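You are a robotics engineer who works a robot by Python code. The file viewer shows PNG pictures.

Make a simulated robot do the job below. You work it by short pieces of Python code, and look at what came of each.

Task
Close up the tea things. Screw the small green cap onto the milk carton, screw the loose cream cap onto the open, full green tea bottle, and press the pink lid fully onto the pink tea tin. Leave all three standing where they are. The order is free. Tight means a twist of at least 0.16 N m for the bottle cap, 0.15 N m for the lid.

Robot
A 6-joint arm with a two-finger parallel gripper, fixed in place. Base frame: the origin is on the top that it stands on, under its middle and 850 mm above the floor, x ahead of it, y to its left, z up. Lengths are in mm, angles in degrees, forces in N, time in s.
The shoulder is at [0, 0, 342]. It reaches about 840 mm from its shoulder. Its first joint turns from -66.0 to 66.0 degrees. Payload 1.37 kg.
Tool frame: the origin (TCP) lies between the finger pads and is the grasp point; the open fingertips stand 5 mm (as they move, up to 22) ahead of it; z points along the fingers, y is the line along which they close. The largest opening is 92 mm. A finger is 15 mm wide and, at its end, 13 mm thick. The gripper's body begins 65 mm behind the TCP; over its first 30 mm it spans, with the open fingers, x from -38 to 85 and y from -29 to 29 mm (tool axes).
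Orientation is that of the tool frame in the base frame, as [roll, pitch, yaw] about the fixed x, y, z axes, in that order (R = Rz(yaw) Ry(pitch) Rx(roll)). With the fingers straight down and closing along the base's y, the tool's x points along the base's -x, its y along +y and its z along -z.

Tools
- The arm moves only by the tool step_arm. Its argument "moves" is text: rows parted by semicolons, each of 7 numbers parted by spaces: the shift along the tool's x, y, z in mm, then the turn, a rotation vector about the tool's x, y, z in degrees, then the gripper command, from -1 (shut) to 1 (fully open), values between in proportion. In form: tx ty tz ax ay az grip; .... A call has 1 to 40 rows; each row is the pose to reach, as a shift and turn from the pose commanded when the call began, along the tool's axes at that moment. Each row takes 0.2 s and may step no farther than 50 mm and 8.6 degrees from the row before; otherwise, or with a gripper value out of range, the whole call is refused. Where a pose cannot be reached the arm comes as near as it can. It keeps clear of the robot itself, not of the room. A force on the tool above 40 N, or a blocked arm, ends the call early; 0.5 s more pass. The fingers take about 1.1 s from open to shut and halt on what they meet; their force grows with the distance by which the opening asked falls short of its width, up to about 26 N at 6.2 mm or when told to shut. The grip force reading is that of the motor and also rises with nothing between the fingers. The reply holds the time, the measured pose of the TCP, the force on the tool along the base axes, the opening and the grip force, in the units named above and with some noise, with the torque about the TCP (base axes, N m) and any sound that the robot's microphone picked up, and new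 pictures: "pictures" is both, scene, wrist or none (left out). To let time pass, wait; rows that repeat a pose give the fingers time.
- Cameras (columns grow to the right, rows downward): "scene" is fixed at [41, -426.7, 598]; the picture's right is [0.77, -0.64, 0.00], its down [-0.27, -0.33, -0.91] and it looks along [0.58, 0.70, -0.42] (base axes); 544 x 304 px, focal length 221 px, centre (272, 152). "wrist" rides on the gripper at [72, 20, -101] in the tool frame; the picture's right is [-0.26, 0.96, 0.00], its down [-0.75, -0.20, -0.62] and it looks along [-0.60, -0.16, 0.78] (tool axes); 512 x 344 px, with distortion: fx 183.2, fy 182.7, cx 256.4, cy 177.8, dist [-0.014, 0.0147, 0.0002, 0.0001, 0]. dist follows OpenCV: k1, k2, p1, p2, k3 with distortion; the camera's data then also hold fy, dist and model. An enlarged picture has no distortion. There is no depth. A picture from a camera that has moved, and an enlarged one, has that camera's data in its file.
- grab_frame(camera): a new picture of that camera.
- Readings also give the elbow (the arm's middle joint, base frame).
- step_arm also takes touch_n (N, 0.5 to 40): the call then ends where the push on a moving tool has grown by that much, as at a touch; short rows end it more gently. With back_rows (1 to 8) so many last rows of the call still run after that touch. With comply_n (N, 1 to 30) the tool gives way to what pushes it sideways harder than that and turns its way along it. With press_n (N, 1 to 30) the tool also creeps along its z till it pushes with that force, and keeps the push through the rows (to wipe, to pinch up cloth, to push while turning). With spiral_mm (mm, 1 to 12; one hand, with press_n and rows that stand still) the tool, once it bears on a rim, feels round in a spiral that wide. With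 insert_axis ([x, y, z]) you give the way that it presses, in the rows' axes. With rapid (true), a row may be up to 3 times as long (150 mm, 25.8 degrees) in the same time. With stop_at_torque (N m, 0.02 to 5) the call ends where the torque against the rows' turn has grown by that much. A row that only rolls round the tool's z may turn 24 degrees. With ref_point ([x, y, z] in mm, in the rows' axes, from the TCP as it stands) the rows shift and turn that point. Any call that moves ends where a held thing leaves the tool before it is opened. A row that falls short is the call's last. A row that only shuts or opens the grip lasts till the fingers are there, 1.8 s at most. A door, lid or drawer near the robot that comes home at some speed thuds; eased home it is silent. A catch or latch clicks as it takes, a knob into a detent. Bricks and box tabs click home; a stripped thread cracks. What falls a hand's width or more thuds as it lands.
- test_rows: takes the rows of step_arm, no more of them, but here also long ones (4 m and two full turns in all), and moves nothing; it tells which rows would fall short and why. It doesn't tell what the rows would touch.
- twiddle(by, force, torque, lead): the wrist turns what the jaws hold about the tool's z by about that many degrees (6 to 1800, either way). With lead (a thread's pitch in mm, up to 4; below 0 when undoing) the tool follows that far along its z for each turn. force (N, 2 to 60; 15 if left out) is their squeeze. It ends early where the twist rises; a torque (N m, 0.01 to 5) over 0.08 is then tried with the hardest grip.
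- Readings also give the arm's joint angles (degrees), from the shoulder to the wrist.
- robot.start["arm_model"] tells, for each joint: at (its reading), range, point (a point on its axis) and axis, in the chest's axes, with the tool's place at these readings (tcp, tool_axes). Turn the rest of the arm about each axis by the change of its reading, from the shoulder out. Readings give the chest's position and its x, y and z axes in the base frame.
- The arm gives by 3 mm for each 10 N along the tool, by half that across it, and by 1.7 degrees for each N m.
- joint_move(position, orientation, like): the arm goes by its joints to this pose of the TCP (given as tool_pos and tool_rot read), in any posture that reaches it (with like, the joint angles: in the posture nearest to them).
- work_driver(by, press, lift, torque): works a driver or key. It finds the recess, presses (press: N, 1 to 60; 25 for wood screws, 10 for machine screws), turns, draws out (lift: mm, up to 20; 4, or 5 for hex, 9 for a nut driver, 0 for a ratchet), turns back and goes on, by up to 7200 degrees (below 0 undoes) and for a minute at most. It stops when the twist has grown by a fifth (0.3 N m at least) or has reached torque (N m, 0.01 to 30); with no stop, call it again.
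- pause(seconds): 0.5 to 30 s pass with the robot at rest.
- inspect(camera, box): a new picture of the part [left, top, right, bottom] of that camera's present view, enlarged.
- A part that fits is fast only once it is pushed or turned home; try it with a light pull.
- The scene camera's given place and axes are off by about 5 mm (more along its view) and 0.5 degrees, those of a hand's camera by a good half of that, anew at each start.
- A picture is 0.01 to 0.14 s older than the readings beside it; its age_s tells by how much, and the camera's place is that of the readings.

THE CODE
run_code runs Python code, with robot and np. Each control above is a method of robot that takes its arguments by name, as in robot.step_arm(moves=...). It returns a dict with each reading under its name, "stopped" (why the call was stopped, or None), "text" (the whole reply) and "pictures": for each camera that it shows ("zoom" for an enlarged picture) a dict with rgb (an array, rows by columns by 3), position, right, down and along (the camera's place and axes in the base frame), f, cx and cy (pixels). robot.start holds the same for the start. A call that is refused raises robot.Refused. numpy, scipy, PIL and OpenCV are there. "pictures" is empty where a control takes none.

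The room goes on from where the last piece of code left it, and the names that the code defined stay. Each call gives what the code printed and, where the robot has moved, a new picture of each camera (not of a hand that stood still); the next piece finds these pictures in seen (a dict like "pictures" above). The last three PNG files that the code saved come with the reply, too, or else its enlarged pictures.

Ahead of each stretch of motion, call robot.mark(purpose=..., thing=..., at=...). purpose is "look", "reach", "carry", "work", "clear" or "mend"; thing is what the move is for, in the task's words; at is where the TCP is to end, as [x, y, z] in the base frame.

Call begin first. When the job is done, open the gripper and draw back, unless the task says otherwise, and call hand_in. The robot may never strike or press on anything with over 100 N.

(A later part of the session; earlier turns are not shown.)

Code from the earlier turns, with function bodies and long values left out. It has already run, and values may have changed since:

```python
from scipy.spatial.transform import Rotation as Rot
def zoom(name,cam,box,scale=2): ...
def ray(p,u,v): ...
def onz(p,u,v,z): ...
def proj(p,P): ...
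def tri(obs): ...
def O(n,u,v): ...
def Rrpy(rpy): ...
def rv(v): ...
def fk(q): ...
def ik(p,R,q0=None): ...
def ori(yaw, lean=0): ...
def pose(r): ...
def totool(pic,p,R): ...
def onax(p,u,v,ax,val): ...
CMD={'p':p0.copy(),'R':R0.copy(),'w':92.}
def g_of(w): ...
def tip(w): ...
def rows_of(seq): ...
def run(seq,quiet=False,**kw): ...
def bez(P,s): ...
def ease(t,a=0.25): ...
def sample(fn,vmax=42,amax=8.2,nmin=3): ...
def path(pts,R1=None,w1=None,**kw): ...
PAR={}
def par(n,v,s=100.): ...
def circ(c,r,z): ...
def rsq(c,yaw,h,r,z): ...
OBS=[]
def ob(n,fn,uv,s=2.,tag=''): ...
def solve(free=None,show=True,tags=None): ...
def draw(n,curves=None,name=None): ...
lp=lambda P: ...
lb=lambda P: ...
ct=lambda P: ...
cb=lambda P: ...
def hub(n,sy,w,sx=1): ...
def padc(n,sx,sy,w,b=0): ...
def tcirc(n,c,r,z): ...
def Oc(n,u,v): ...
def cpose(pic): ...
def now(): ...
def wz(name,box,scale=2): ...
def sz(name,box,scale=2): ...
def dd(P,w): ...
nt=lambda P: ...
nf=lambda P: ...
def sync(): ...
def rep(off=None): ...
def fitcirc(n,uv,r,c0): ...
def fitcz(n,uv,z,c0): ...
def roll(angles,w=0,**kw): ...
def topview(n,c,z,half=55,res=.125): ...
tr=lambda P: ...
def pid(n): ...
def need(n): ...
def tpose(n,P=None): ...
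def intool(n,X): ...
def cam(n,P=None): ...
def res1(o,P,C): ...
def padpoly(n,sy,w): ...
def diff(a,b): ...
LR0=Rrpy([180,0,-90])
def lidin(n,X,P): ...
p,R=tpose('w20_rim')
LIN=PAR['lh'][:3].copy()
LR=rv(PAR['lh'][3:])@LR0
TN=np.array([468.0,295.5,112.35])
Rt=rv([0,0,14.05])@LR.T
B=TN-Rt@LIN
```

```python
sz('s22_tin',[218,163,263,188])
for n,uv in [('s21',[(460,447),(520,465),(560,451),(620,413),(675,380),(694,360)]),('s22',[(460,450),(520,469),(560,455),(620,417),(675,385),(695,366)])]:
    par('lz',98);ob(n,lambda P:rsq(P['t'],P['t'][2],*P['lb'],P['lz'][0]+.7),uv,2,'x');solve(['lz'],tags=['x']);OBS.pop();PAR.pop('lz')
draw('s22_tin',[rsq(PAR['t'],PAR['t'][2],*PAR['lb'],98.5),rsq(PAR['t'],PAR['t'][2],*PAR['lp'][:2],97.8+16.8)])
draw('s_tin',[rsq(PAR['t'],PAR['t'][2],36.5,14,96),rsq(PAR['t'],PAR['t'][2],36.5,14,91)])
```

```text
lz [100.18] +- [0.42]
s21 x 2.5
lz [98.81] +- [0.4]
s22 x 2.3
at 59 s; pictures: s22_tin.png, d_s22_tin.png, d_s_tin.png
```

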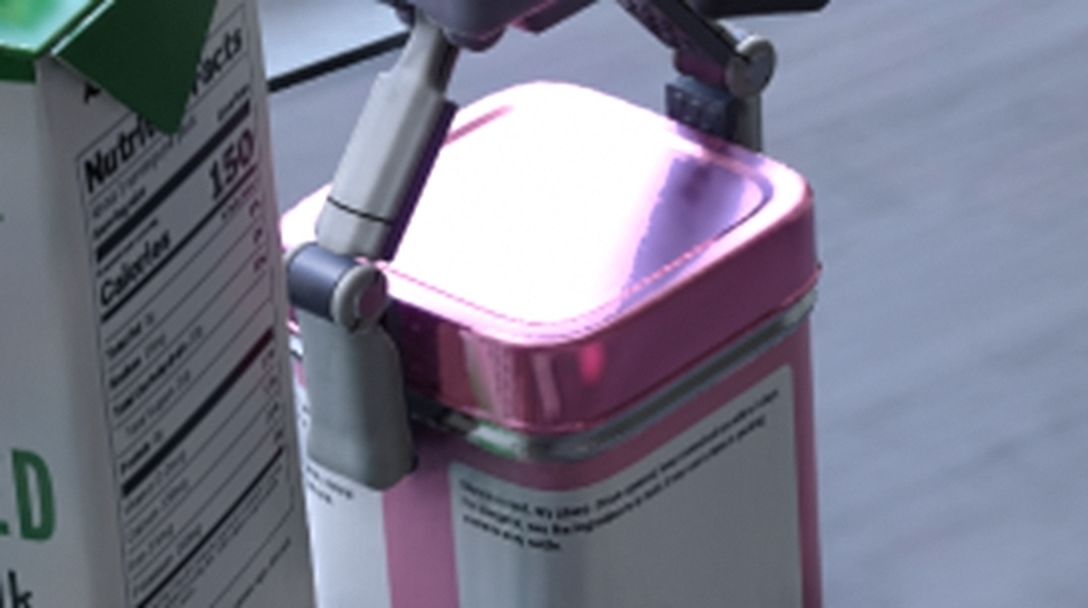

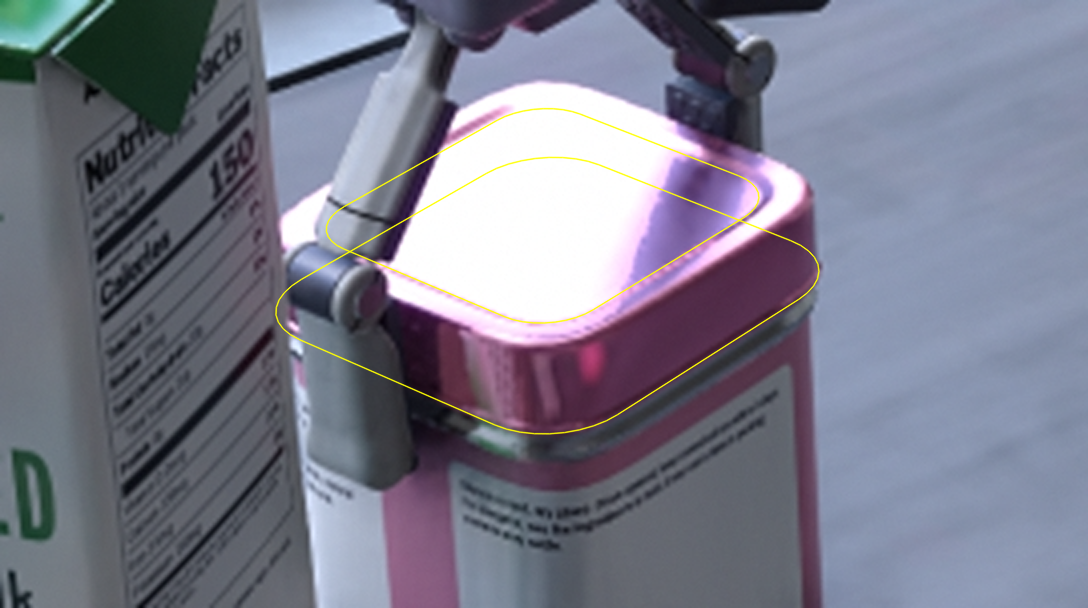

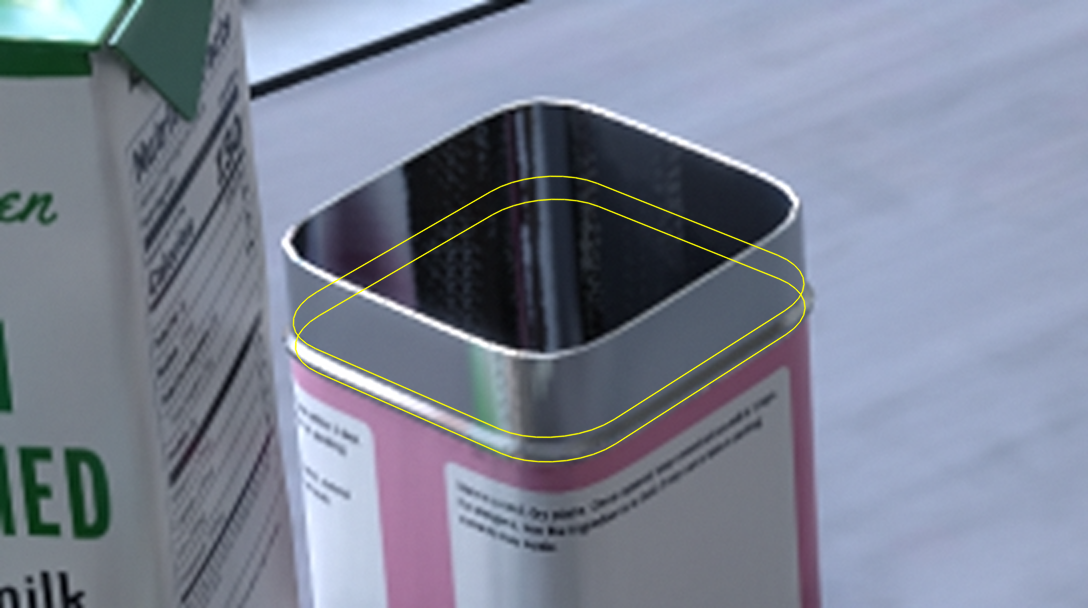

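```python
sz('s22_b',[212,163,272,205])
r=robot.step_arm(moves='0 0 -4 0 0 0 -1; 0 0 -8 0 0 0 -1; 0 0 -10 0 0 0 -1');print(r['text']);rep()
sz('s23_b',[212,163,272,205]);diff('s22_b','s23_b')
```

```text
clock: 59.7
tool_pos: [467.6, 293.7, 96.0]
tool_rot: [-180.0, -0.2, -76.0]
force: [0.3, -0.2, -3.2]
moment: [0.02, 0.01, 0.03]
grip_width: 80.4
gripper_force: 23.0
joint angles: [-32.3, 64.0, 0.0, 72.0, -0.3, 44.0, -71.4]
elbow: [285.4, 180.0, 470.8]
joints allow a turn about the tool's z of: [240.0, -100.0]
chest position: [-1.1, 1.2, 341.8]
chest axes: [[1.0, 0.0, 0.0], [0.0, 1.0, 0.0], [0.0, 0.0, 1.0]]
tcp [467.7  296.69  95.92] [-179.98   -0.31  -76.1 ]
at 60 s; pictures: scene, wrist, s22_b.png, s23_b.png, diff.png
```

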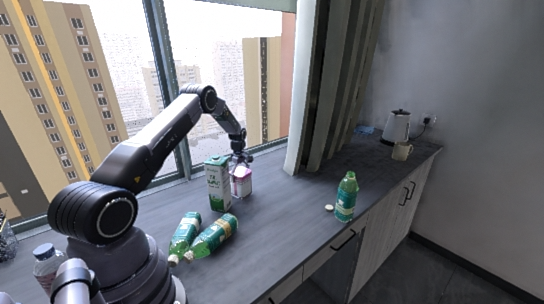

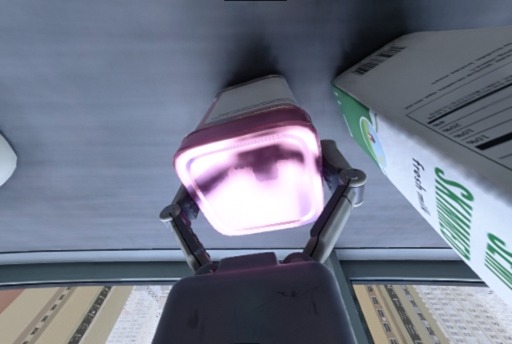

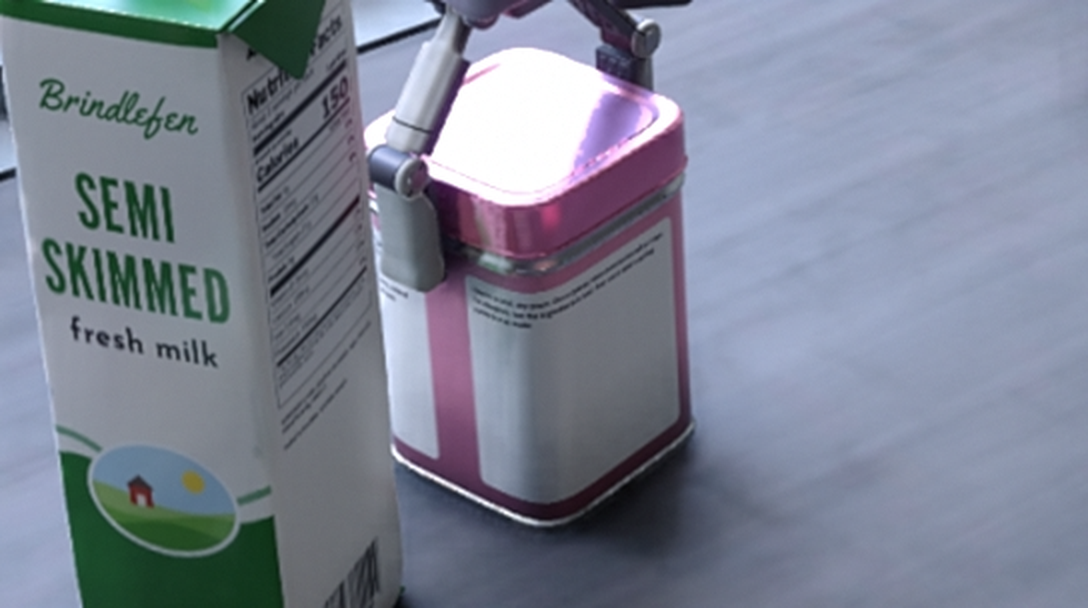

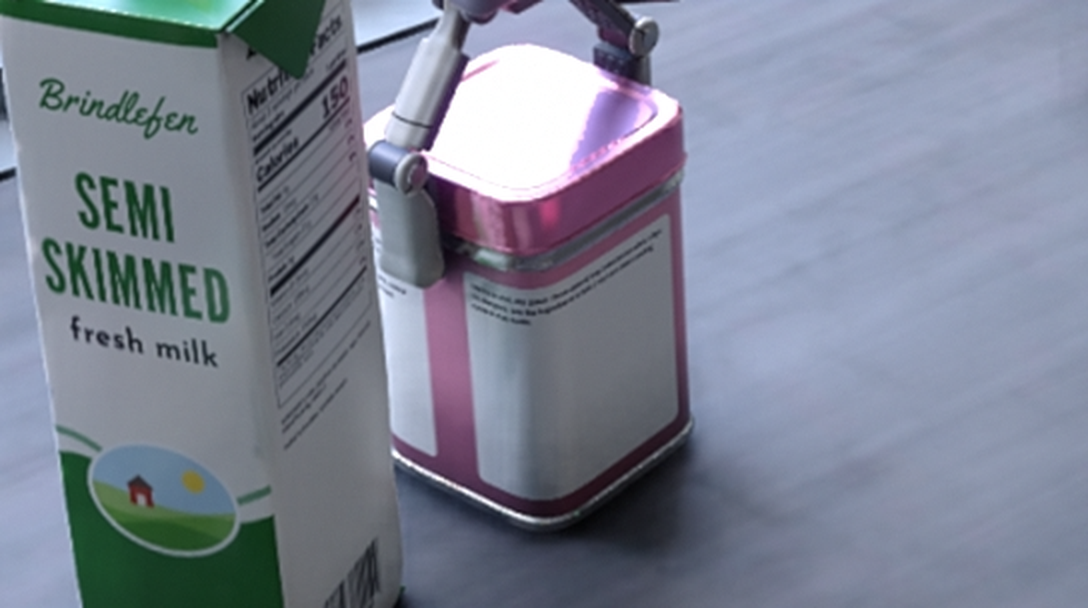

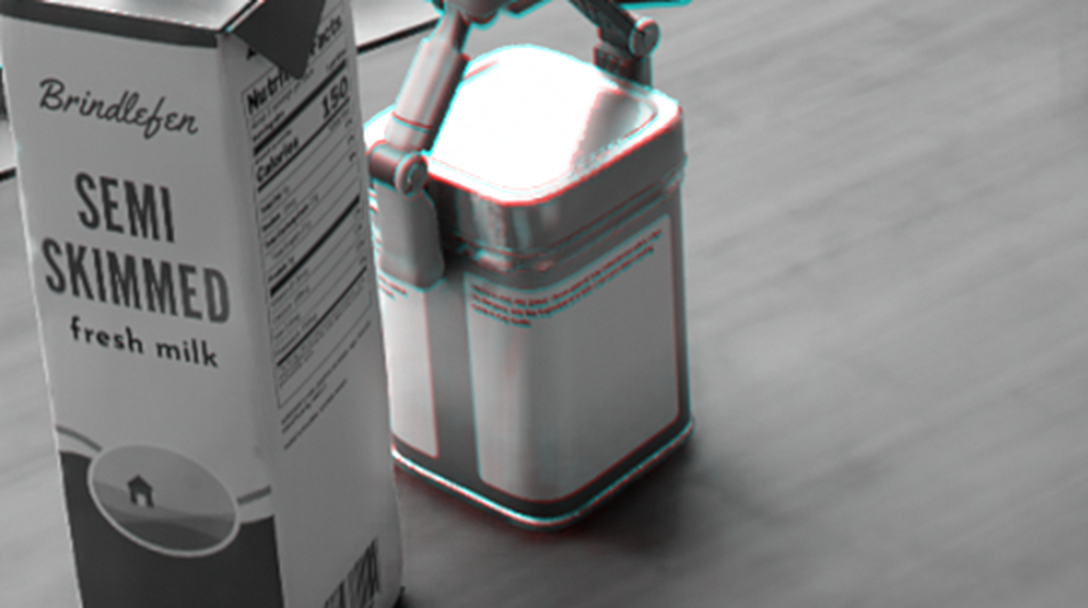

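```python
CMD['p']=np.array([467.7,295.5,96.0]);CMD['R']=now()[1];R_=CMD['R'];Rt=ori(104)
c=np.array([468,295.5,0])
robot.mark(purpose='work',thing='pink lid',at=[468,295.5,135])
seq=[(CMD['p']+[0,0,-3.2],R_,0),(CMD['p']+[0,0,-3.2],R_,92),(c+[0,0,105],Rt,92),(c+[0,0,128],Rt,92),(c+[0,0,142],Rt,92),(c+[0,0,144],Rt,46),(c+[0,0,144],Rt,46)]
r=run(seq);rep()
if not r['stopped'] and r['grip_width']<58:
    r=run([(c+[0,0,z],Rt,46) for z in (141,138,135,132,129)],touch_n=4);rep()
sz('s24_b',[212,163,272,205]);wz('w24',[175,75,335,200])
```

```text
clock: 62.1
tool_pos: [467.9, 295.7, 146.3]
tool_rot: [-179.8, 0.5, -76.0]
force: [-0.3, 0.0, -0.7]
moment: [0.01, 0.01, 0.01]
grip_width: 46.5
gripper_force: 0.1
joint angles: [-32.1, 58.3, 0.0, 73.3, 0.6, 48.0, -72.2]
elbow: [274.2, 170.0, 505.7]
joints allow a turn about the tool's z of: [240.0, -100.0]
chest position: [-1.1, 1.2, 341.8]
chest axes: [[1.0, 0.0, 0.0], [0.0, 1.0, 0.0], [0.0, 0.0, 1.0]]
tcp [468.03 296.09 147.01] [-179.71    0.56  -76.06] 
clock: 63.7
tool_pos: [467.9, 294.6, 134.6]
tool_rot: [-179.8, 0.5, -76.0]
force: [0.5, 0.0, 1.1]
moment: [-0.03, 0.01, 0.02]
grip_width: 46.5
gripper_force: 0.4
joint angles: [-32.0, 59.5, 0.0, 73.1, 0.6, 47.1, -72.3]
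elbow: [276.6, 172.8, 500.1]
joints allow a turn about the tool's z of: [240.0, -100.0]
chest position: [-1.1, 1.2, 341.8]
chest axes: [[1.0, 0.0, 0.0], [0.0, 1.0, 0.0], [0.0, 0.0, 1.0]]
stopped in row 5: the force on the tool changed by as much as was asked; the commanded pose now lies on the row's line, as far along as the tool got
tcp [468.39 295.61 135.  ] [-179.86    0.43  -75.88]
at 64 s; pictures: scene, wrist, s24_b.png, w24.png
```

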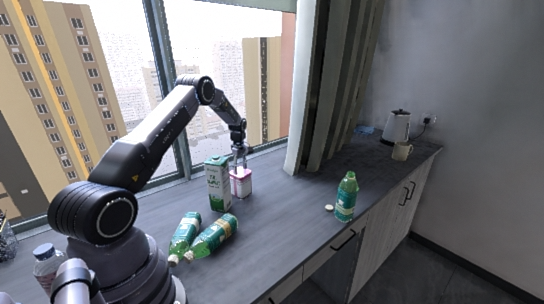

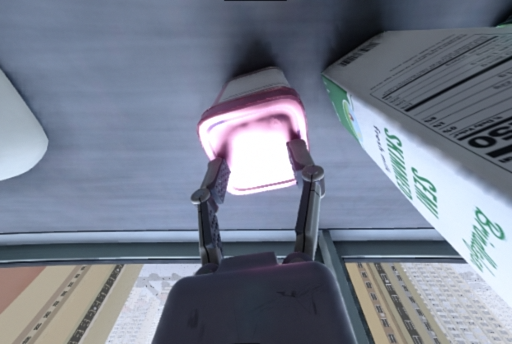

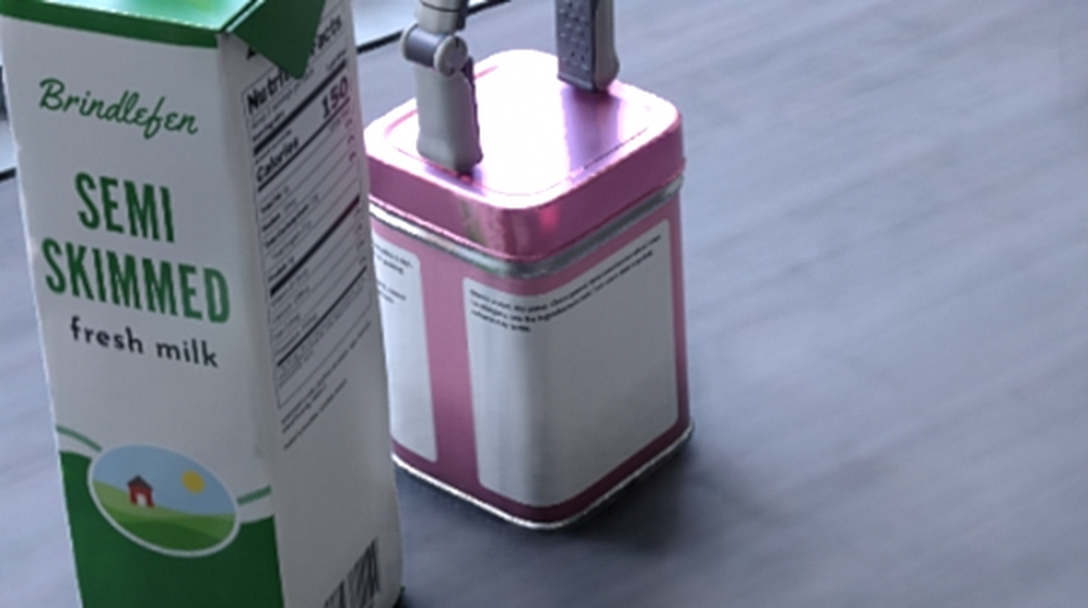

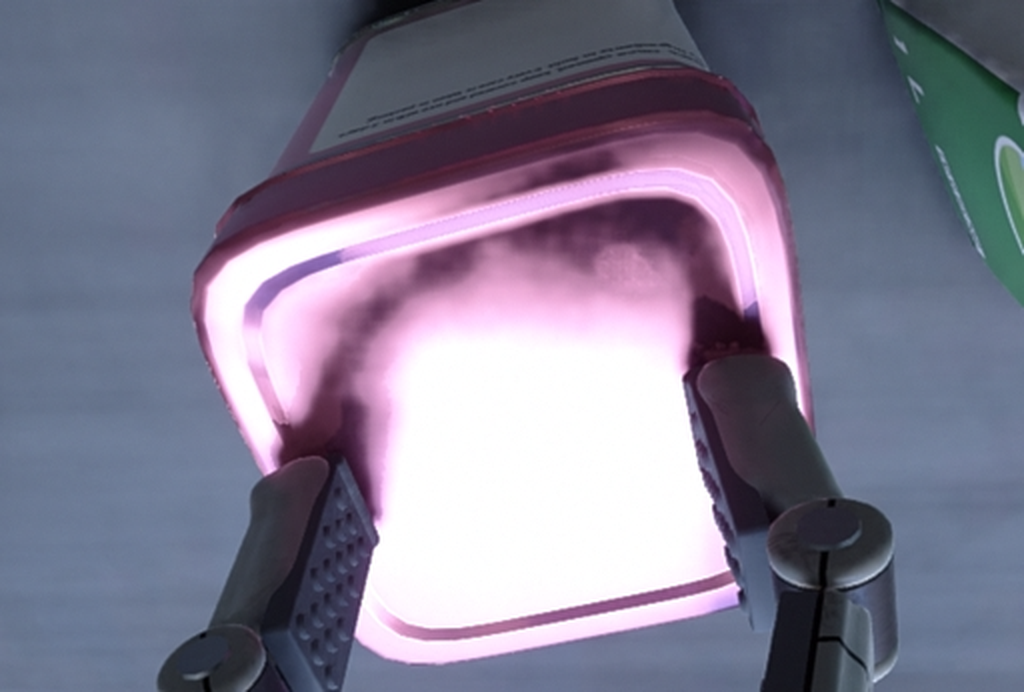

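```python
r=roll([0]*5,w=46,press_n=28);rep()
sz('s25_b',[212,163,272,205]);diff('s24_b','s25_b')
```

```text
clock: 64.8
tool_pos: [470.4, 294.8, 134.4]
tool_rot: [180.0, 0.4, -76.0]
force: [-2.7, -3.9, 26.9]
mean force: [-2.44, -3.57, 19.98]
moment: [-0.18, 0.32, -0.03]
grip_width: 48.0
gripper_force: 8.1
joint angles: [-32.0, 59.9, 0.0, 72.5, 0.6, 47.5, -72.4]
elbow: [275.6, 172.4, 495.7]
joints allow a turn about the tool's z of: [240.0, -100.0]
chest position: [-1.2, 1.2, 341.8]
chest axes: [[1.0, 0.0, 0.0003], [0.0, 1.0, 0.0002], [-0.0003, -0.0002, 1.0]]
tcp [469.17 295.29 134.78] [179.97   0.46 -76.02]
at 65 s; pictures: scene, wrist, s25_b.png, diff.png
```

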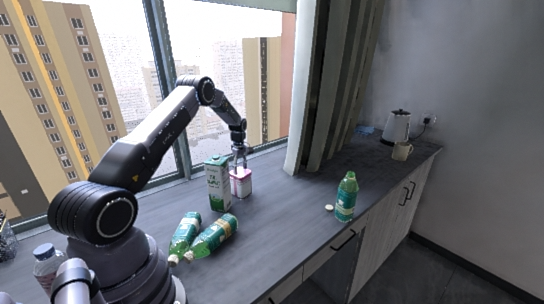

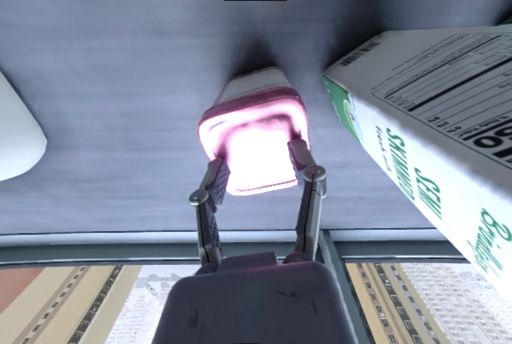

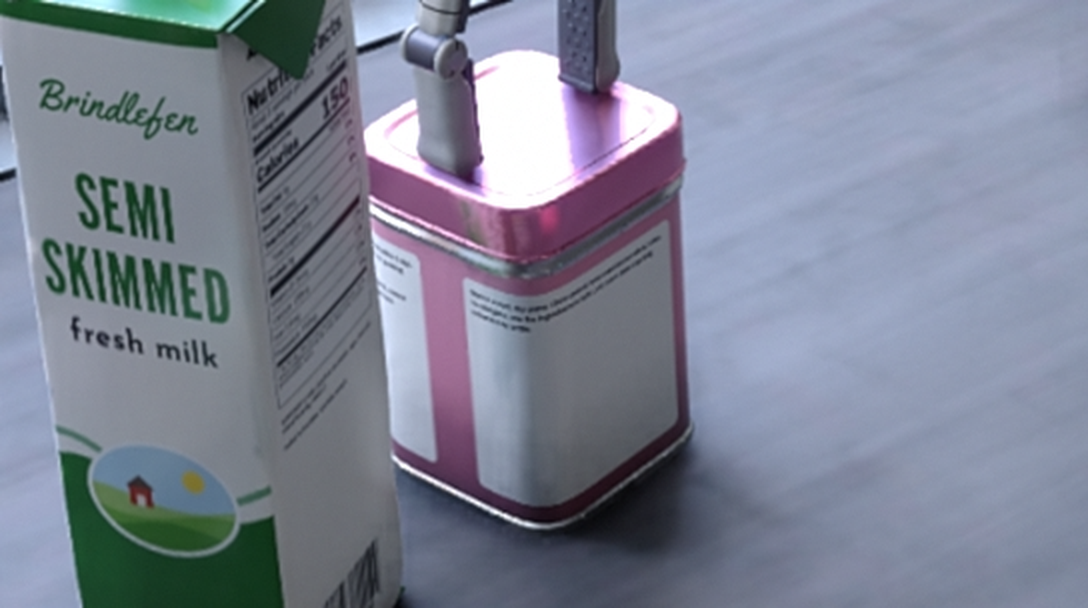

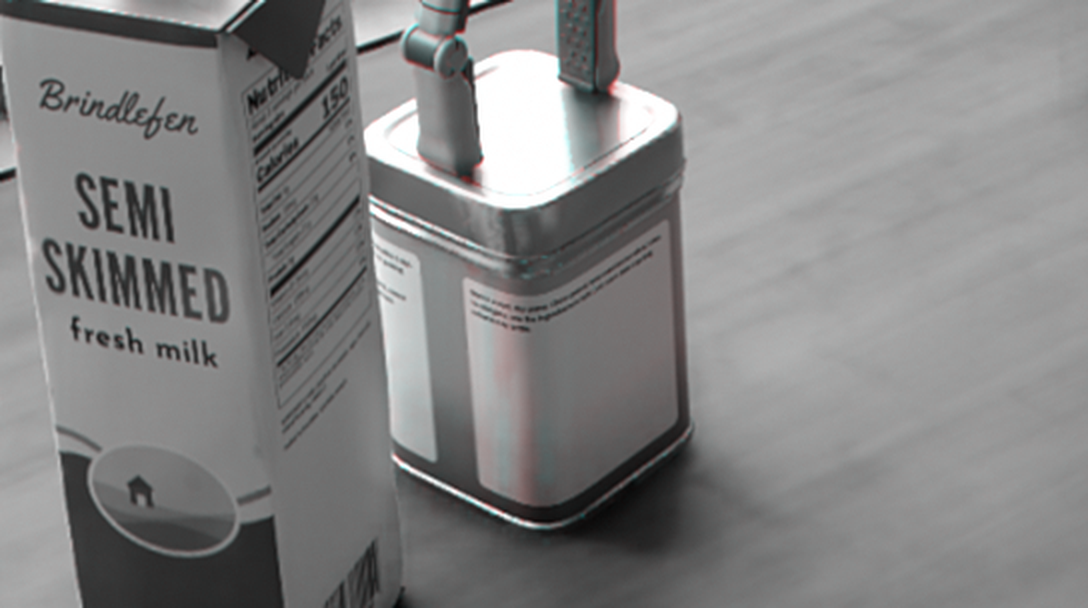

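```python
par('b',[685,-92,0]);par('bs',[30,15]);par('bz',[48,75,145])
def bc(i): return lambda P:rsq(P['b'],P['b'][2],*P['bs'],P['bz'][i])
ob('s_bbase',bc(1),[(472,140),(520,178),(580,226),(630,260),(680,272),(730,262),(790,232),(830,207)],4,'bb')
ob('s_bbase',bc(0),[(455,255),(500,292),(560,338),(610,370),(660,382),(710,371),(770,338),(805,312)],4,'bb')
ob('w13_bot',bc(0),[(0,265),(70,350),(140,437),(180,510),(192,565),(180,598)],5,'bb')
ob('w_bottle',bc(0),[(268,215),(285,188),(320,176),(370,172),(410,175),(430,185)],3,'bb')
ob('w_bottle',bc(1),[(290,248),(330,230),(380,226),(430,227),(450,238)],3,'bb')
ob('w_bottle',bc(2),[(313,470),(322,420),(355,392),(420,384),(480,385),(510,400)],3,'bb')
ob('s_bottle',bc(2),[(533,203),(570,232),(610,259),(645,265),(690,252),(722,232)],3,'bb')
OBS[:]=[o for o in OBS if o[4]!='m'];PAR.pop('m');par('mz',199.)
ob('s_bottle',lambda P:[*P['b'][:2],P['mz'][0]],(652,73),2.5,'bbm');ob('w_bottle',lambda P:[*P['b'][:2],P['mz'][0]],(459,612),3,'bbm')
solve(['b','bs','bz','mz'],tags=['bb'])
print('edge',onz(*Oc('s_bbase',700,540),0),onz(*Oc('s_bbase',1088,228),0),onz(*Oc('w_bottle',222,90),0),onz(*Oc('w_bottle',325,610),0))
draw('w13_bot');draw('s_bbase',[bc(0)(PAR),bc(1)(PAR),rsq(PAR['b'],PAR['b'][2],26,14,0)]);draw('w_bottle')
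```

```text
b [684.74 -92.05  -9.61] +- [0.76 0.3  1.37]
bs [29.29 16.46] +- [0.48 1.39]
bz [ 41.53  68.88 140.53] +- [0.71 0.88 0.9 ]
mz [199.01] +- [0.85]
s_bbase bb 3.1; s_bbase bb 3.0; w13_bot bb 1.8; w_bottle bb 1.8; w_bottle bb 0.5; w_bottle bb 2.1; s_bottle bb 1.5; s_bottle bbm 0.9; w_bottle bbm 1.9
edge [ 671.34 -122.72    0.  ] [ 820.66 -123.14    0.  ] [ 638.82 -124.18    0.  ] [ 952.81 -123.57   -0.  ]
at 65 s; pictures: d_w13_bot.png, d_s_bbase.png, d_w_bottle.png
```

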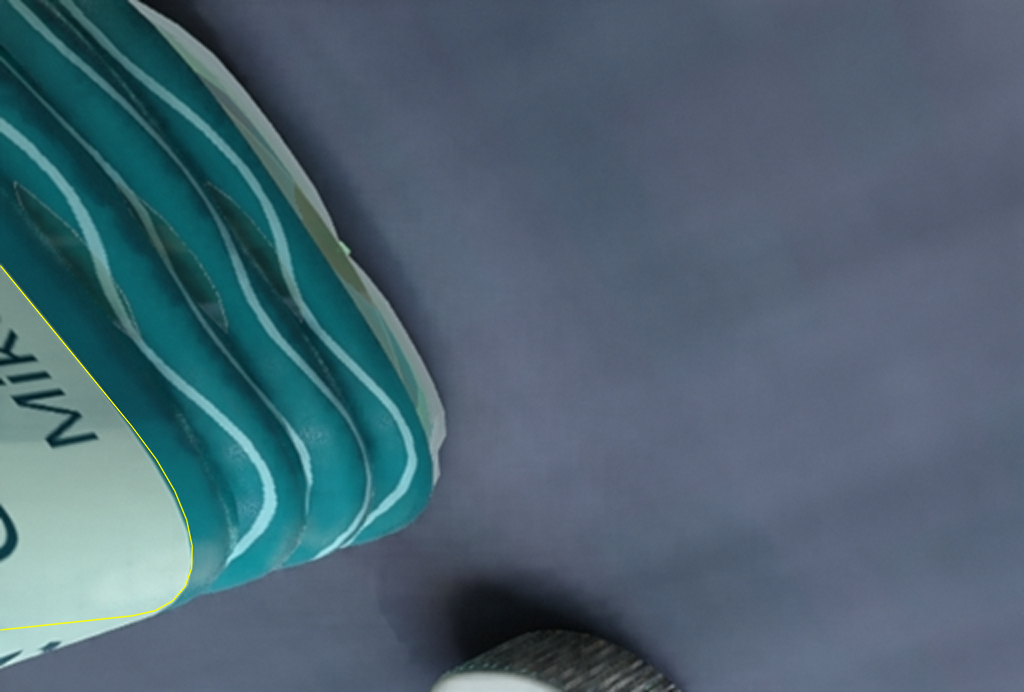

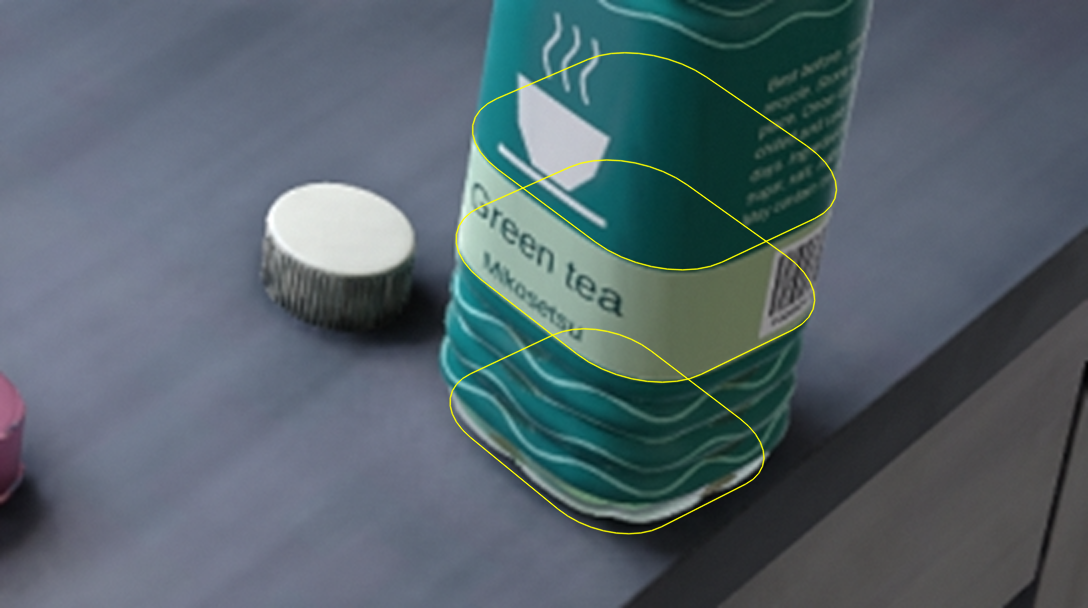

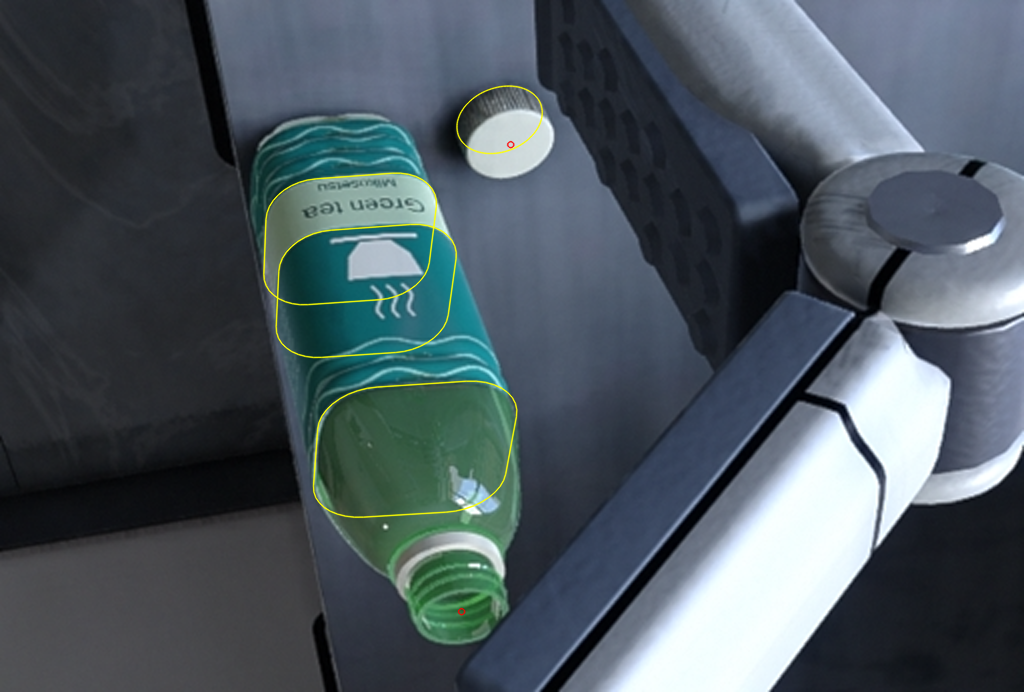

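```python
def box(x0,x1,y0,y1,z0,z1,s=2.5):
    g=[np.linspace(a,b,max(2,int(abs(b-a)/s)+1)) for a,b in((x0,x1),(y0,y1),(z0,z1))]
    return np.array(np.meshgrid(*g)).reshape(3,-1).T
def hand(w):
    t=tip(w)-.5;P={}
    P['finger']=np.vstack([box(-7.5,7.5,sy*w/2,sy*(w/2+13),t-36,t) for sy in(1,-1)])
    P['hub']=np.vstack([box(-9.5,9.5,sy*(w/2+3),sy*(w/2+17),t-47,t-32) for sy in(1,-1)]+[box(-8,8,-w/2-15,w/2+15,-65,t-45,5)])
    P['body']=np.vstack([box(-38,40,-32,32,-130,-65,6),box(55,105,0,45,-130,-82,6),box(-45,45,-55,55,-240,-130,8)])
    return P
BC=np.array([684.7,-92.05]);CC=np.array([678.3,-28.7])
def clear(p,R,w):
    out={}
    for k,X in hand(w).items():
        W=X@R.T+p;d=(W[:,:2]-BC);q=np.abs(d@rv([0,0,-9.6])[:2,:2])-29.5
        dz=np.maximum(W[:,2]-150,0);rr=np.linalg.norm(d,axis=1)
        sq=np.hypot(np.linalg.norm(np.maximum(q,0),axis=1),dz);cy=np.hypot(np.maximum(rr-33,0),dz)
        top=np.minimum(np.hypot(np.maximum(rr-17,0),np.maximum(W[:,2]-200,0)),np.hypot(np.maximum(rr-30,0),np.maximum(W[:,2]-175,0)))
        out[k]=tuple(round(float(v),1) for v in(sq.min(),cy.min(),top.min(),W[:,2].min()))
    return out
def grasp(yaw,lean,fwd=2.5,zc=2.0):
    R=ori(yaw,lean);h=np.array([np.cos(np.radians(yaw)),np.sin(np.radians(yaw)),0])
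    tipc=np.r_[CC,7.5*np.sin(np.radians(lean))+zc]+fwd*h
    return tipc-R[:,2]*21.2,R
for lean in(28,33):
  for yaw in(0,-20,-35,-45,-52,-58):
    p,R=grasp(yaw,lean);p=p+R[:,1]*2;q,e=ik(p,R,[0,80,0,50,0,20,0])
    print(lean,yaw,q.round(0),round(e,1),clear(p,R,40))
for lean in(33,):
  q=[8,70,0,40,-80,40,30]
  for yaw in(55,50,45,30,15,0,-8,-15,-30,-45,-60,-65,-70):
    R=ori(yaw,lean);p=grasp(yaw,lean)[0]-np.r_[CC,0]+np.r_[BC,190];q,e=ik(p,R,q);print(lean,yaw,q.round(0),round(e,1))
```

```text
28 0 [ 3. 80.  0. 54.  4. 17. -6.] 0.0 {'finger': (0.0, 0.0, 2.4, 2.7), 'hub': (0.0, 0.0, 0.4, 30.0), 'body': (0.0, 2.1, 5.1, 47.3)}
28 -20 [ -1.  82.   0.  51. -25.  23.  42.] 0.0 {'finger': (0.0, 0.0, 2.4, 2.7), 'hub': (0.0, 6.2, 9.2, 30.0), 'body': (3.2, 9.2, 12.2, 47.3)}
28 -35 [ -3.  84.   0.  44. -32.  33.  62.] 0.0 {'finger': (0.1, 4.1, 7.1, 2.7), 'hub': (6.8, 14.9, 17.9, 30.0), 'body': (7.9, 16.5, 19.5, 47.3)}
28 -45 [ -4.  88.   0.  35. -32.  42.  70.] 0.0 {'finger': (1.5, 8.6, 11.6, 2.7), 'hub': (12.7, 21.1, 24.1, 30.0), 'body': (13.0, 21.7, 24.7, 47.3)}
28 -52 [ -5.  92.   0.  25. -30.  51.  74.] 0.0 {'finger': (3.6, 12.2, 15.2, 2.7), 'hub': (16.7, 25.4, 28.4, 30.0), 'body': (16.7, 25.4, 28.4, 47.3)}
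28 -58 [ -5.  98.   0.  11. -29.  60.  75.] 3.5 {'finger': (6.7, 15.4, 18.4, 2.7), 'hub': (20.0, 28.6, 31.6, 30.0), 'body': (19.9, 28.6, 31.6, 47.3)}
33 0 [  3.  79.   0.  60.  11.   8. -13.] 0.0 {'finger': (0.0, 0.0, 2.4, 2.6), 'hub': (0.0, 0.0, 1.5, 28.4), 'body': (0.0, 5.4, 8.4, 35.4)}
33 -20 [ -1.  80.   0.  57. -46.  16.  62.] 0.0 {'finger': (0.0, 0.0, 2.7, 2.6), 'hub': (0.9, 8.6, 11.6, 28.4), 'body': (7.0, 15.7, 18.7, 35.4)}
33 -35 [ -4.  83.   0.  50. -46.  28.  77.] 0.0 {'finger': (0.3, 4.4, 7.4, 2.6), 'hub': (9.7, 17.7, 20.7, 28.4), 'body': (15.4, 24.1, 27.1, 35.4)}
33 -45 [ -5.  86.   0.  41. -43.  38.  81.] 0.0 {'finger': (1.8, 9.0, 12.0, 2.6), 'hub': (15.6, 23.9, 26.9, 28.4), 'body': (21.0, 29.7, 32.7, 35.4)}
33 -52 [ -6.  90.   0.  33. -40.  46.  83.] 0.0 {'finger': (4.0, 12.6, 15.6, 2.6), 'hub': (19.6, 28.2, 31.2, 28.4), 'body': (24.8, 33.6, 36.6, 35.4)}
33 -58 [ -6.  97.   0.  17. -36.  57.  82.] 0.0 {'finger': (7.1, 15.7, 18.7, 2.6), 'hub': (22.9, 31.5, 34.5, 28.4), 'body': (28.1, 36.7, 39.7, 35.4)}
33 55 [ 17.  82.   0.  11.  32.  77. -76.] 3.5
33 50 [ 16.  76.   0.  26.  33.  68. -76.] 0.0
33 45 [ 16.  71.   0.  35.  33.  60. -74.] 0.0
33 30 [ 14.  64.   0.  51.  33.  45. -64.] 0.0
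33 15 [ 12.  61.   0.  59.  27.  33. -46.] 0.0
33 0 [  9.  59.   0.  63.  12.  26. -18.] 0.0
33 -8 [ 8. 59.  0. 64. -1. 25.  1.] 0.0
33 -15 [  6.  59.   0.  63. -11.  26.  17.] 0.0
33 -30 [  3.  61.   0.  59. -27.  33.  46.] 0.0
33 -45 [  1.  64.   0.  51. -33.  44.  64.] 0.0
33 -60 [ -1.  71.   0.  36. -33.  60.  74.] 0.0
33 -65 [ -1.  75.   0.  26. -33.  67.  76.] 0.0
33 -70 [ -1.  82.   0.  11. -32.  77.  76.] 3.0
at 65 s; pictures: none, as the robot has not moved
```

```python
robot.mark(purpose='clear',thing='pink lid',at=[468,295.5,160])
r=robot.step_arm(moves='0 0 -14 0 0 0 0; 0 0 -38 0 0 0 0');print(r['text']);sync();CMD['w']=46
sz('s26_b',[212,163,272,205])
def path2(pts,y0,l0,y1,l1,w1=None,fy=lambda s:s,**kw):
    P=[CMD['p']]+list(pts);E=Rot.from_matrix(CMD['R']@ori(y0,l0).T).as_rotvec();w0=CMD['w'];w1=w0 if w1 is None else w1
    return sample(lambda s:(bez(P,s),Rot.from_rotvec(E*(1-s)).as_matrix()@ori(y0+(y1-y0)*fy(s),l0+(l1-l0)*s),w0+(w1-w0)*s),**kw)
pg,Rg=grasp(-50,33);pg=pg+Rg[:,1]*1.0;pre=pg-Rg[:,2]*50
seq=path2([[480,270,225],[570,100,220],pre],104,0,-50,33,41)
q=r['joint angles'];ok=True
for p,R,w in seq:
    q,e=ik(p,R,q);c=clear(p,R,w);m=min(min(v[:3]) for v in c.values());print(p.round(0),q.round(0),round(e,1),m);ok&=(e<.5 and m>15)
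t=robot.test_rows(moves=rows_of(seq))['text'];print(len(seq),t);assert 'every row' in t and ok
robot.mark(purpose='reach',thing='cream cap',at=[round(float(x),1) for x in pg])
r=run(seq);rep();print(pre)
wz('w27_cap',[200,95,320,175]);sz('s27',[280,160,380,230])
```

```text
clock: 65.7
tool_pos: [466.5, 293.6, 159.7]
tool_rot: [-179.8, 0.6, -76.0]
force: [0.5, 0.0, -0.1]
moment: [0.01, 0.03, 0.01]
grip_width: 45.0
gripper_force: 0.0
joint angles: [-32.1, 57.0, 0.0, 73.3, 0.6, 49.4, -72.2]
elbow: [268.6, 169.9, 514.1]
joints allow a turn about the tool's z of: [240.0, -100.0]
chest position: [-1.1, 1.2, 341.8]
chest axes: [[1.0, 0.0, 0.0], [0.0, 1.0, 0.0], [0.0, 0.0, 1.0]]
stopped in row 2: the held thing left the tool; the commanded pose is now the measured one
[467. 295. 161.] [-32.  57.   0.  73.   1.  49. -72.] 0.0 315.3
[468. 294. 163.] [-32.  56.   0.  74.   1.  49. -70.] 0.0 315.4
[469. 292. 166.] [-31.  56.   0.  74.   2.  49. -68.] 0.0 315.6
[470. 289. 171.] [-31.  55.   0.  75.   3.  49. -65.] 0.0 315.9
[473. 284. 177.] [-30.  54.   0.  75.   4.  48. -62.] 0.0 316.5
[477. 276. 183.] [-29.  53.   0.  77.   6.  47. -57.] 0.0 317.2
[483. 266. 189.] [-27.  52.   0.  78.   7.  45. -52.] 0.0 318.1
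[489. 254. 194.] [-25.  51.   0.  80.   8.  43. -47.] 0.0 318.2
[497. 241. 197.] [-24.  50.   0.  82.   9.  41. -41.] 0.0 306.6
[505. 226. 199.] [-22.  49.   0.  84.   9.  38. -35.] 0.0 289.2
[514. 210. 199.] [-20.  48.   0.  85.   9.  35. -29.] 0.0 271.2
[524. 193. 198.] [-19.  48.   0.  86.   8.  32. -23.] 0.0 252.7
[534. 176. 195.] [-17.  48.   0.  87.   6.  29. -15.] 0.0 232.3
[545. 157. 190.] [-16.  49.   0.  87.   3.  26.  -6.] 0.0 209.7
[557. 139. 184.] [-14.  50.   0.  87.  -2.  23.   5.] 0.0 186.5
[569. 120. 176.] [-13.  51.   0.  87.  -9.  21.  18.] 0.0 163.5
[581. 101. 165.] [-12.  53.   0.  85. -18.  20.  33.] 0.0 141.1
[594.  82. 153.] [-11.  56.   0.  83. -28.  21.  48.] 0.0 119.6
[606.  64. 139.] [-10.  59.   0.  79. -36.  22.  62.] 0.0 98.8
[619.  46. 123.] [ -9.  63.   0.  75. -42.  25.  73.] 0.0 79.3
[630.  31. 107.] [ -9.  66.   0.  70. -45.  29.  81.] 0.0 63.3
[639.  19.  93.] [ -8.  70.   0.  64. -46.  33.  85.] 0.0 50.8
[647.  11.  82.] [ -8.  73.   0.  59. -46.  36.  88.] 0.0 41.4
[652.   5.  73.] [ -8.  76.   0.  55. -46.  38.  90.] 0.0 35.0
[655.   1.  68.] [ -8.  78.   0.  52. -45.  40.  90.] 0.0 31.2
[656.  -0.  66.] [ -8.  78.   0.  51. -45.  41.  90.] 0.0 30.0
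26 every row is in reach
clock: 71.2
tool_pos: [655.5, -0.9, 63.9]
tool_rot: [179.9, 32.9, 130.2]
force: [0.4, -0.6, 0.8]
moment: [0.0, 0.04, 0.0]
grip_width: 42.0
gripper_force: 0.1
joint angles: [-7.7, 78.4, 0.0, 51.3, -45.0, 40.4, 90.1]
elbow: [354.1, 49.2, 384.2]
joints allow a turn about the tool's z of: [80.0, -260.0]
chest position: [-1.1, 1.2, 341.8]
chest axes: [[1.0, 0.0, 0.0], [0.0, 1.0, 0.0], [0.0, 0.0, 1.0]]
tcp [654.79  -0.6   65.98] [-179.91   32.94  130.28] 
[655.75  -0.27  65.8 ]
at 71 s; pictures: scene, wrist, s26_b.png, w27_cap.png, s27.png
```

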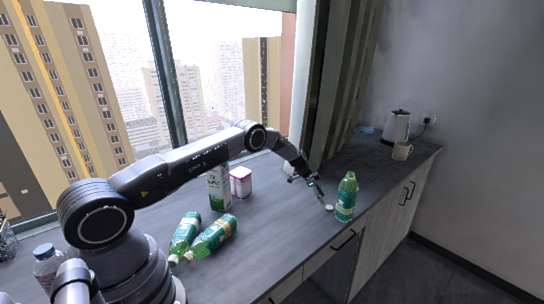

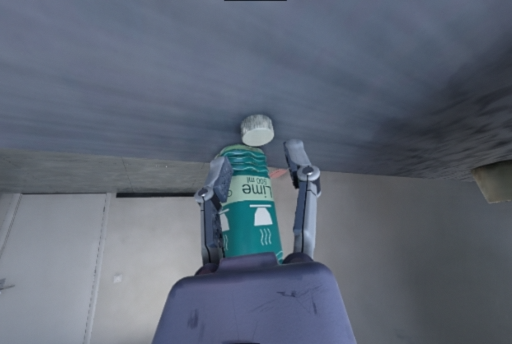

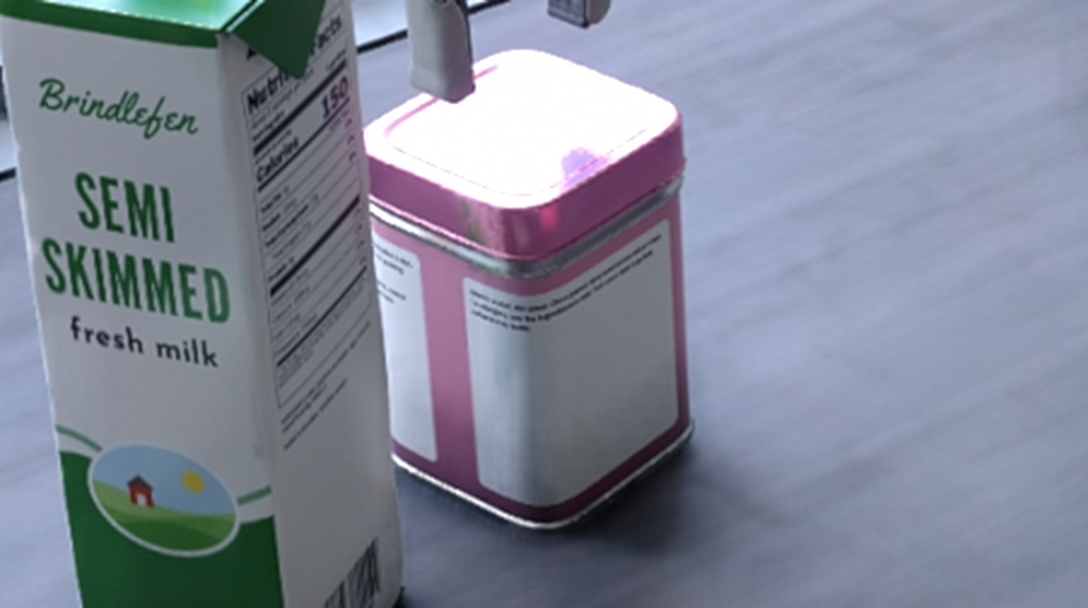

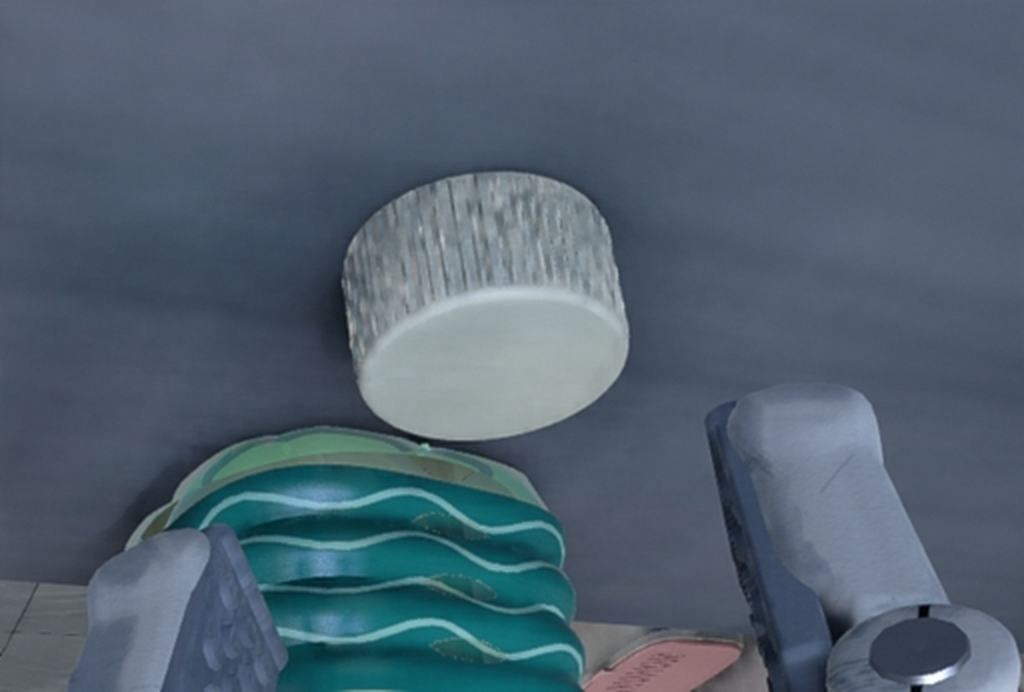

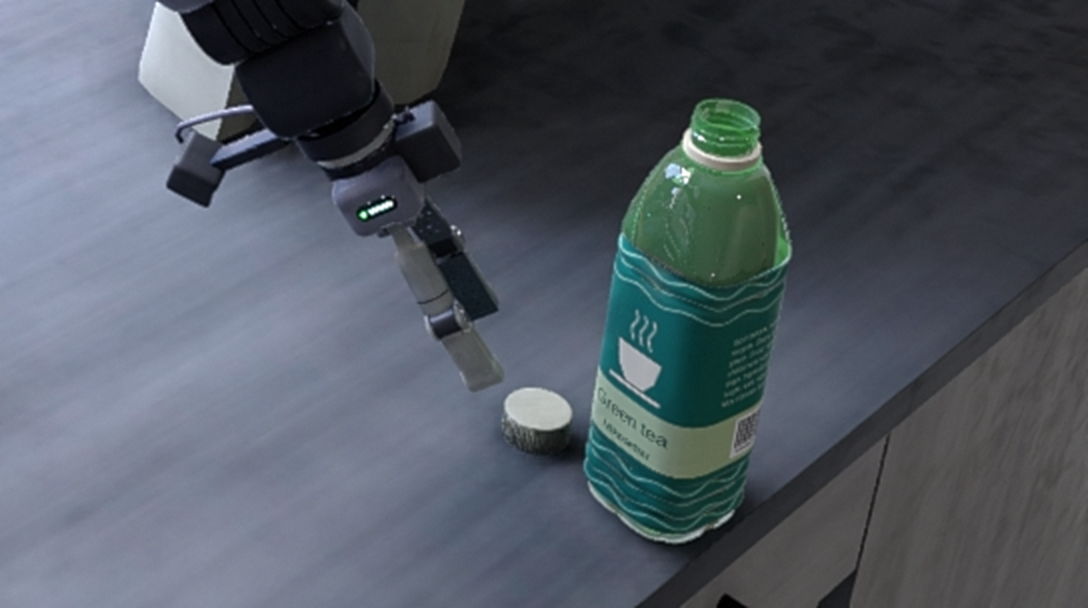

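```python
need('w27_cap')
ob('w27_cap',ct,[(358,380),(385,334),(440,302),(510,286),(580,293),(618,317),(628,345),(600,395),(540,428),(470,440),(400,428),(370,408)],3,'ct')
ob('w27_cap',cb,[(343,270),(360,229),(410,192),(490,171),(560,182),(600,211)],3,'cb')
ob('s27',hub('s27',-1,42,-1),(464,316),2.5,'hub');ob('s27',hub('s27',1,42,-1),(458,236),2.5,'hub')
solve(show=False)
p,R=tpose('w27_cap');print(p)
draw('w27_cap');draw('s27')
```

```text
wt [-0.29  0.46  2.28] +- [0.44 0.21 0.75]
wr [0.3  0.12 0.14] +- [0.06 0.09 0.09]
st [-1.44 -3.95  0.29] +- [1.93 1.93 2.09]
sr [ 0.05  0.02 -0.14] +- [0.1  0.1  0.11]
wf [0.] +- [0.]
sf [-0.] +- [0.]
z0 [0.63] +- [0.66]
g [419.48  -8.98  10.71] +- [0.34 0.35 0.79]
gr [13.58] +- [0.13]
l [549.12  10.93  -0.11] +- [0.35 0.38 0.28]
lp [30.36 10.71 17.52] +- [0.1  0.3  0.72]
lb [38.73 14.62] +- [0.21 0.46]
c [678.75 -29.24  15.39] +- [0.5  0.45 0.7 ]
cr [15.27 15.25] +- [0.09 0.24]
hub [  8.55   9.85 -39.82] +- [0.27 0.36 0.87]
pad [ 7.18  0.24 -1.51] +- [0.17 0.36 0.92]
padl [34.33] +- [0.48]
d45 [ 0.11 -0.14] +- [0.31 0.64]
d92 [ 0.28 -0.09] +- [0.33 0.6 ]
padt [1.34] +- [0.28]
d27 [-0.43 -0.03] +- [0.34 0.64]
g2 [420.5   -8.71] +- [0.2  0.28]
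n [350.85 267.03 233.1 ] +- [0.41 0.45 0.81]
nr [10.91] +- [0.11]
nf [351.02 267.1  222.81] +- [0.41 0.46 0.82]
nfr [16.03] +- [0.11]
k1 [351.68 313.08 221.95] +- [0.6  0.73 1.05]
k2 [397.36 266.01 221.97] +- [0.52 0.64 1.01]
k3 [349.96 221.3  221.53] +- [0.64 0.74 0.98]
k4 [396.32 266.71] +- [0.71 0.85]
t [468.31 295.61  13.96] +- [0.4  0.49 0.27]
tr [ 36.19  13.66 112.94] +- [0.16 0.48 0.82]
l3 [549.14  11.76  -0.05] +- [0.62 0.69 0.31]
o0 [ 0.45  0.17  0.41  0.   -0.06 -0.  ] +- [0.56 0.49 0.56 0.05 0.06 0.05]
o1 [-0.68  0.24 -0.38 -0.01  0.04  0.01] +- [0.34 0.3  0.39 0.06 0.06 0.05]
o2 [-0.1   0.21  0.06 -0.01 -0.   -0.02] +- [0.22 0.24 0.38 0.06 0.06 0.06]
o3 [0.03 0.46 0.34 0.02 0.02 0.02] +- [0.39 0.46 0.48 0.06 0.06 0.06]
o8 [ 0.1  -0.22  0.04 -0.   -0.   -0.  ] +- [0.4  0.44 0.56 0.06 0.06 0.06]
o13 [ 0.65 -0.2   0.24 -0.   -0.02  0.  ] +- [0.35 0.28 0.33 0.06 0.06 0.05]
o14 [-0.  -0.  -0.8 -0.   0.   0. ] +- [0.6  0.6  0.37 0.06 0.06 0.06]
l4 [540.34  72.02  30.34] +- [0.46 0.51 0.55]
o16 [-0.26  0.02  0.37 -0.    0.01 -0.  ] +- [0.46 0.45 0.56 0.06 0.06 0.06]
lh [ 0.66  0.15 12.06 -0.18 -0.17  0.53] +- [0.35 0.16 0.73 0.26 0.24 0.25]
o20 [ 0.32 -0.86 -0.68  0.   -0.   -0.  ] +- [0.4  0.46 0.52 0.06 0.06 0.06]
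b [685.22 -92.49  -9.66] +- [1.03 0.57 1.39]
bs [29.29 16.62] +- [0.49 1.39]
bz [ 41.93  69.26 141.08] +- [1.13 1.22 1.19]
mz [199.7] +- [1.12]
o27 [-0.2   0.57 -0.85  0.01  0.    0.  ] +- [0.48 0.53 0.47 0.06 0.06 0.06]
[654.59  -0.03  65.12]
at 71 s; pictures: d_w27_cap.png, d_s27.png
```

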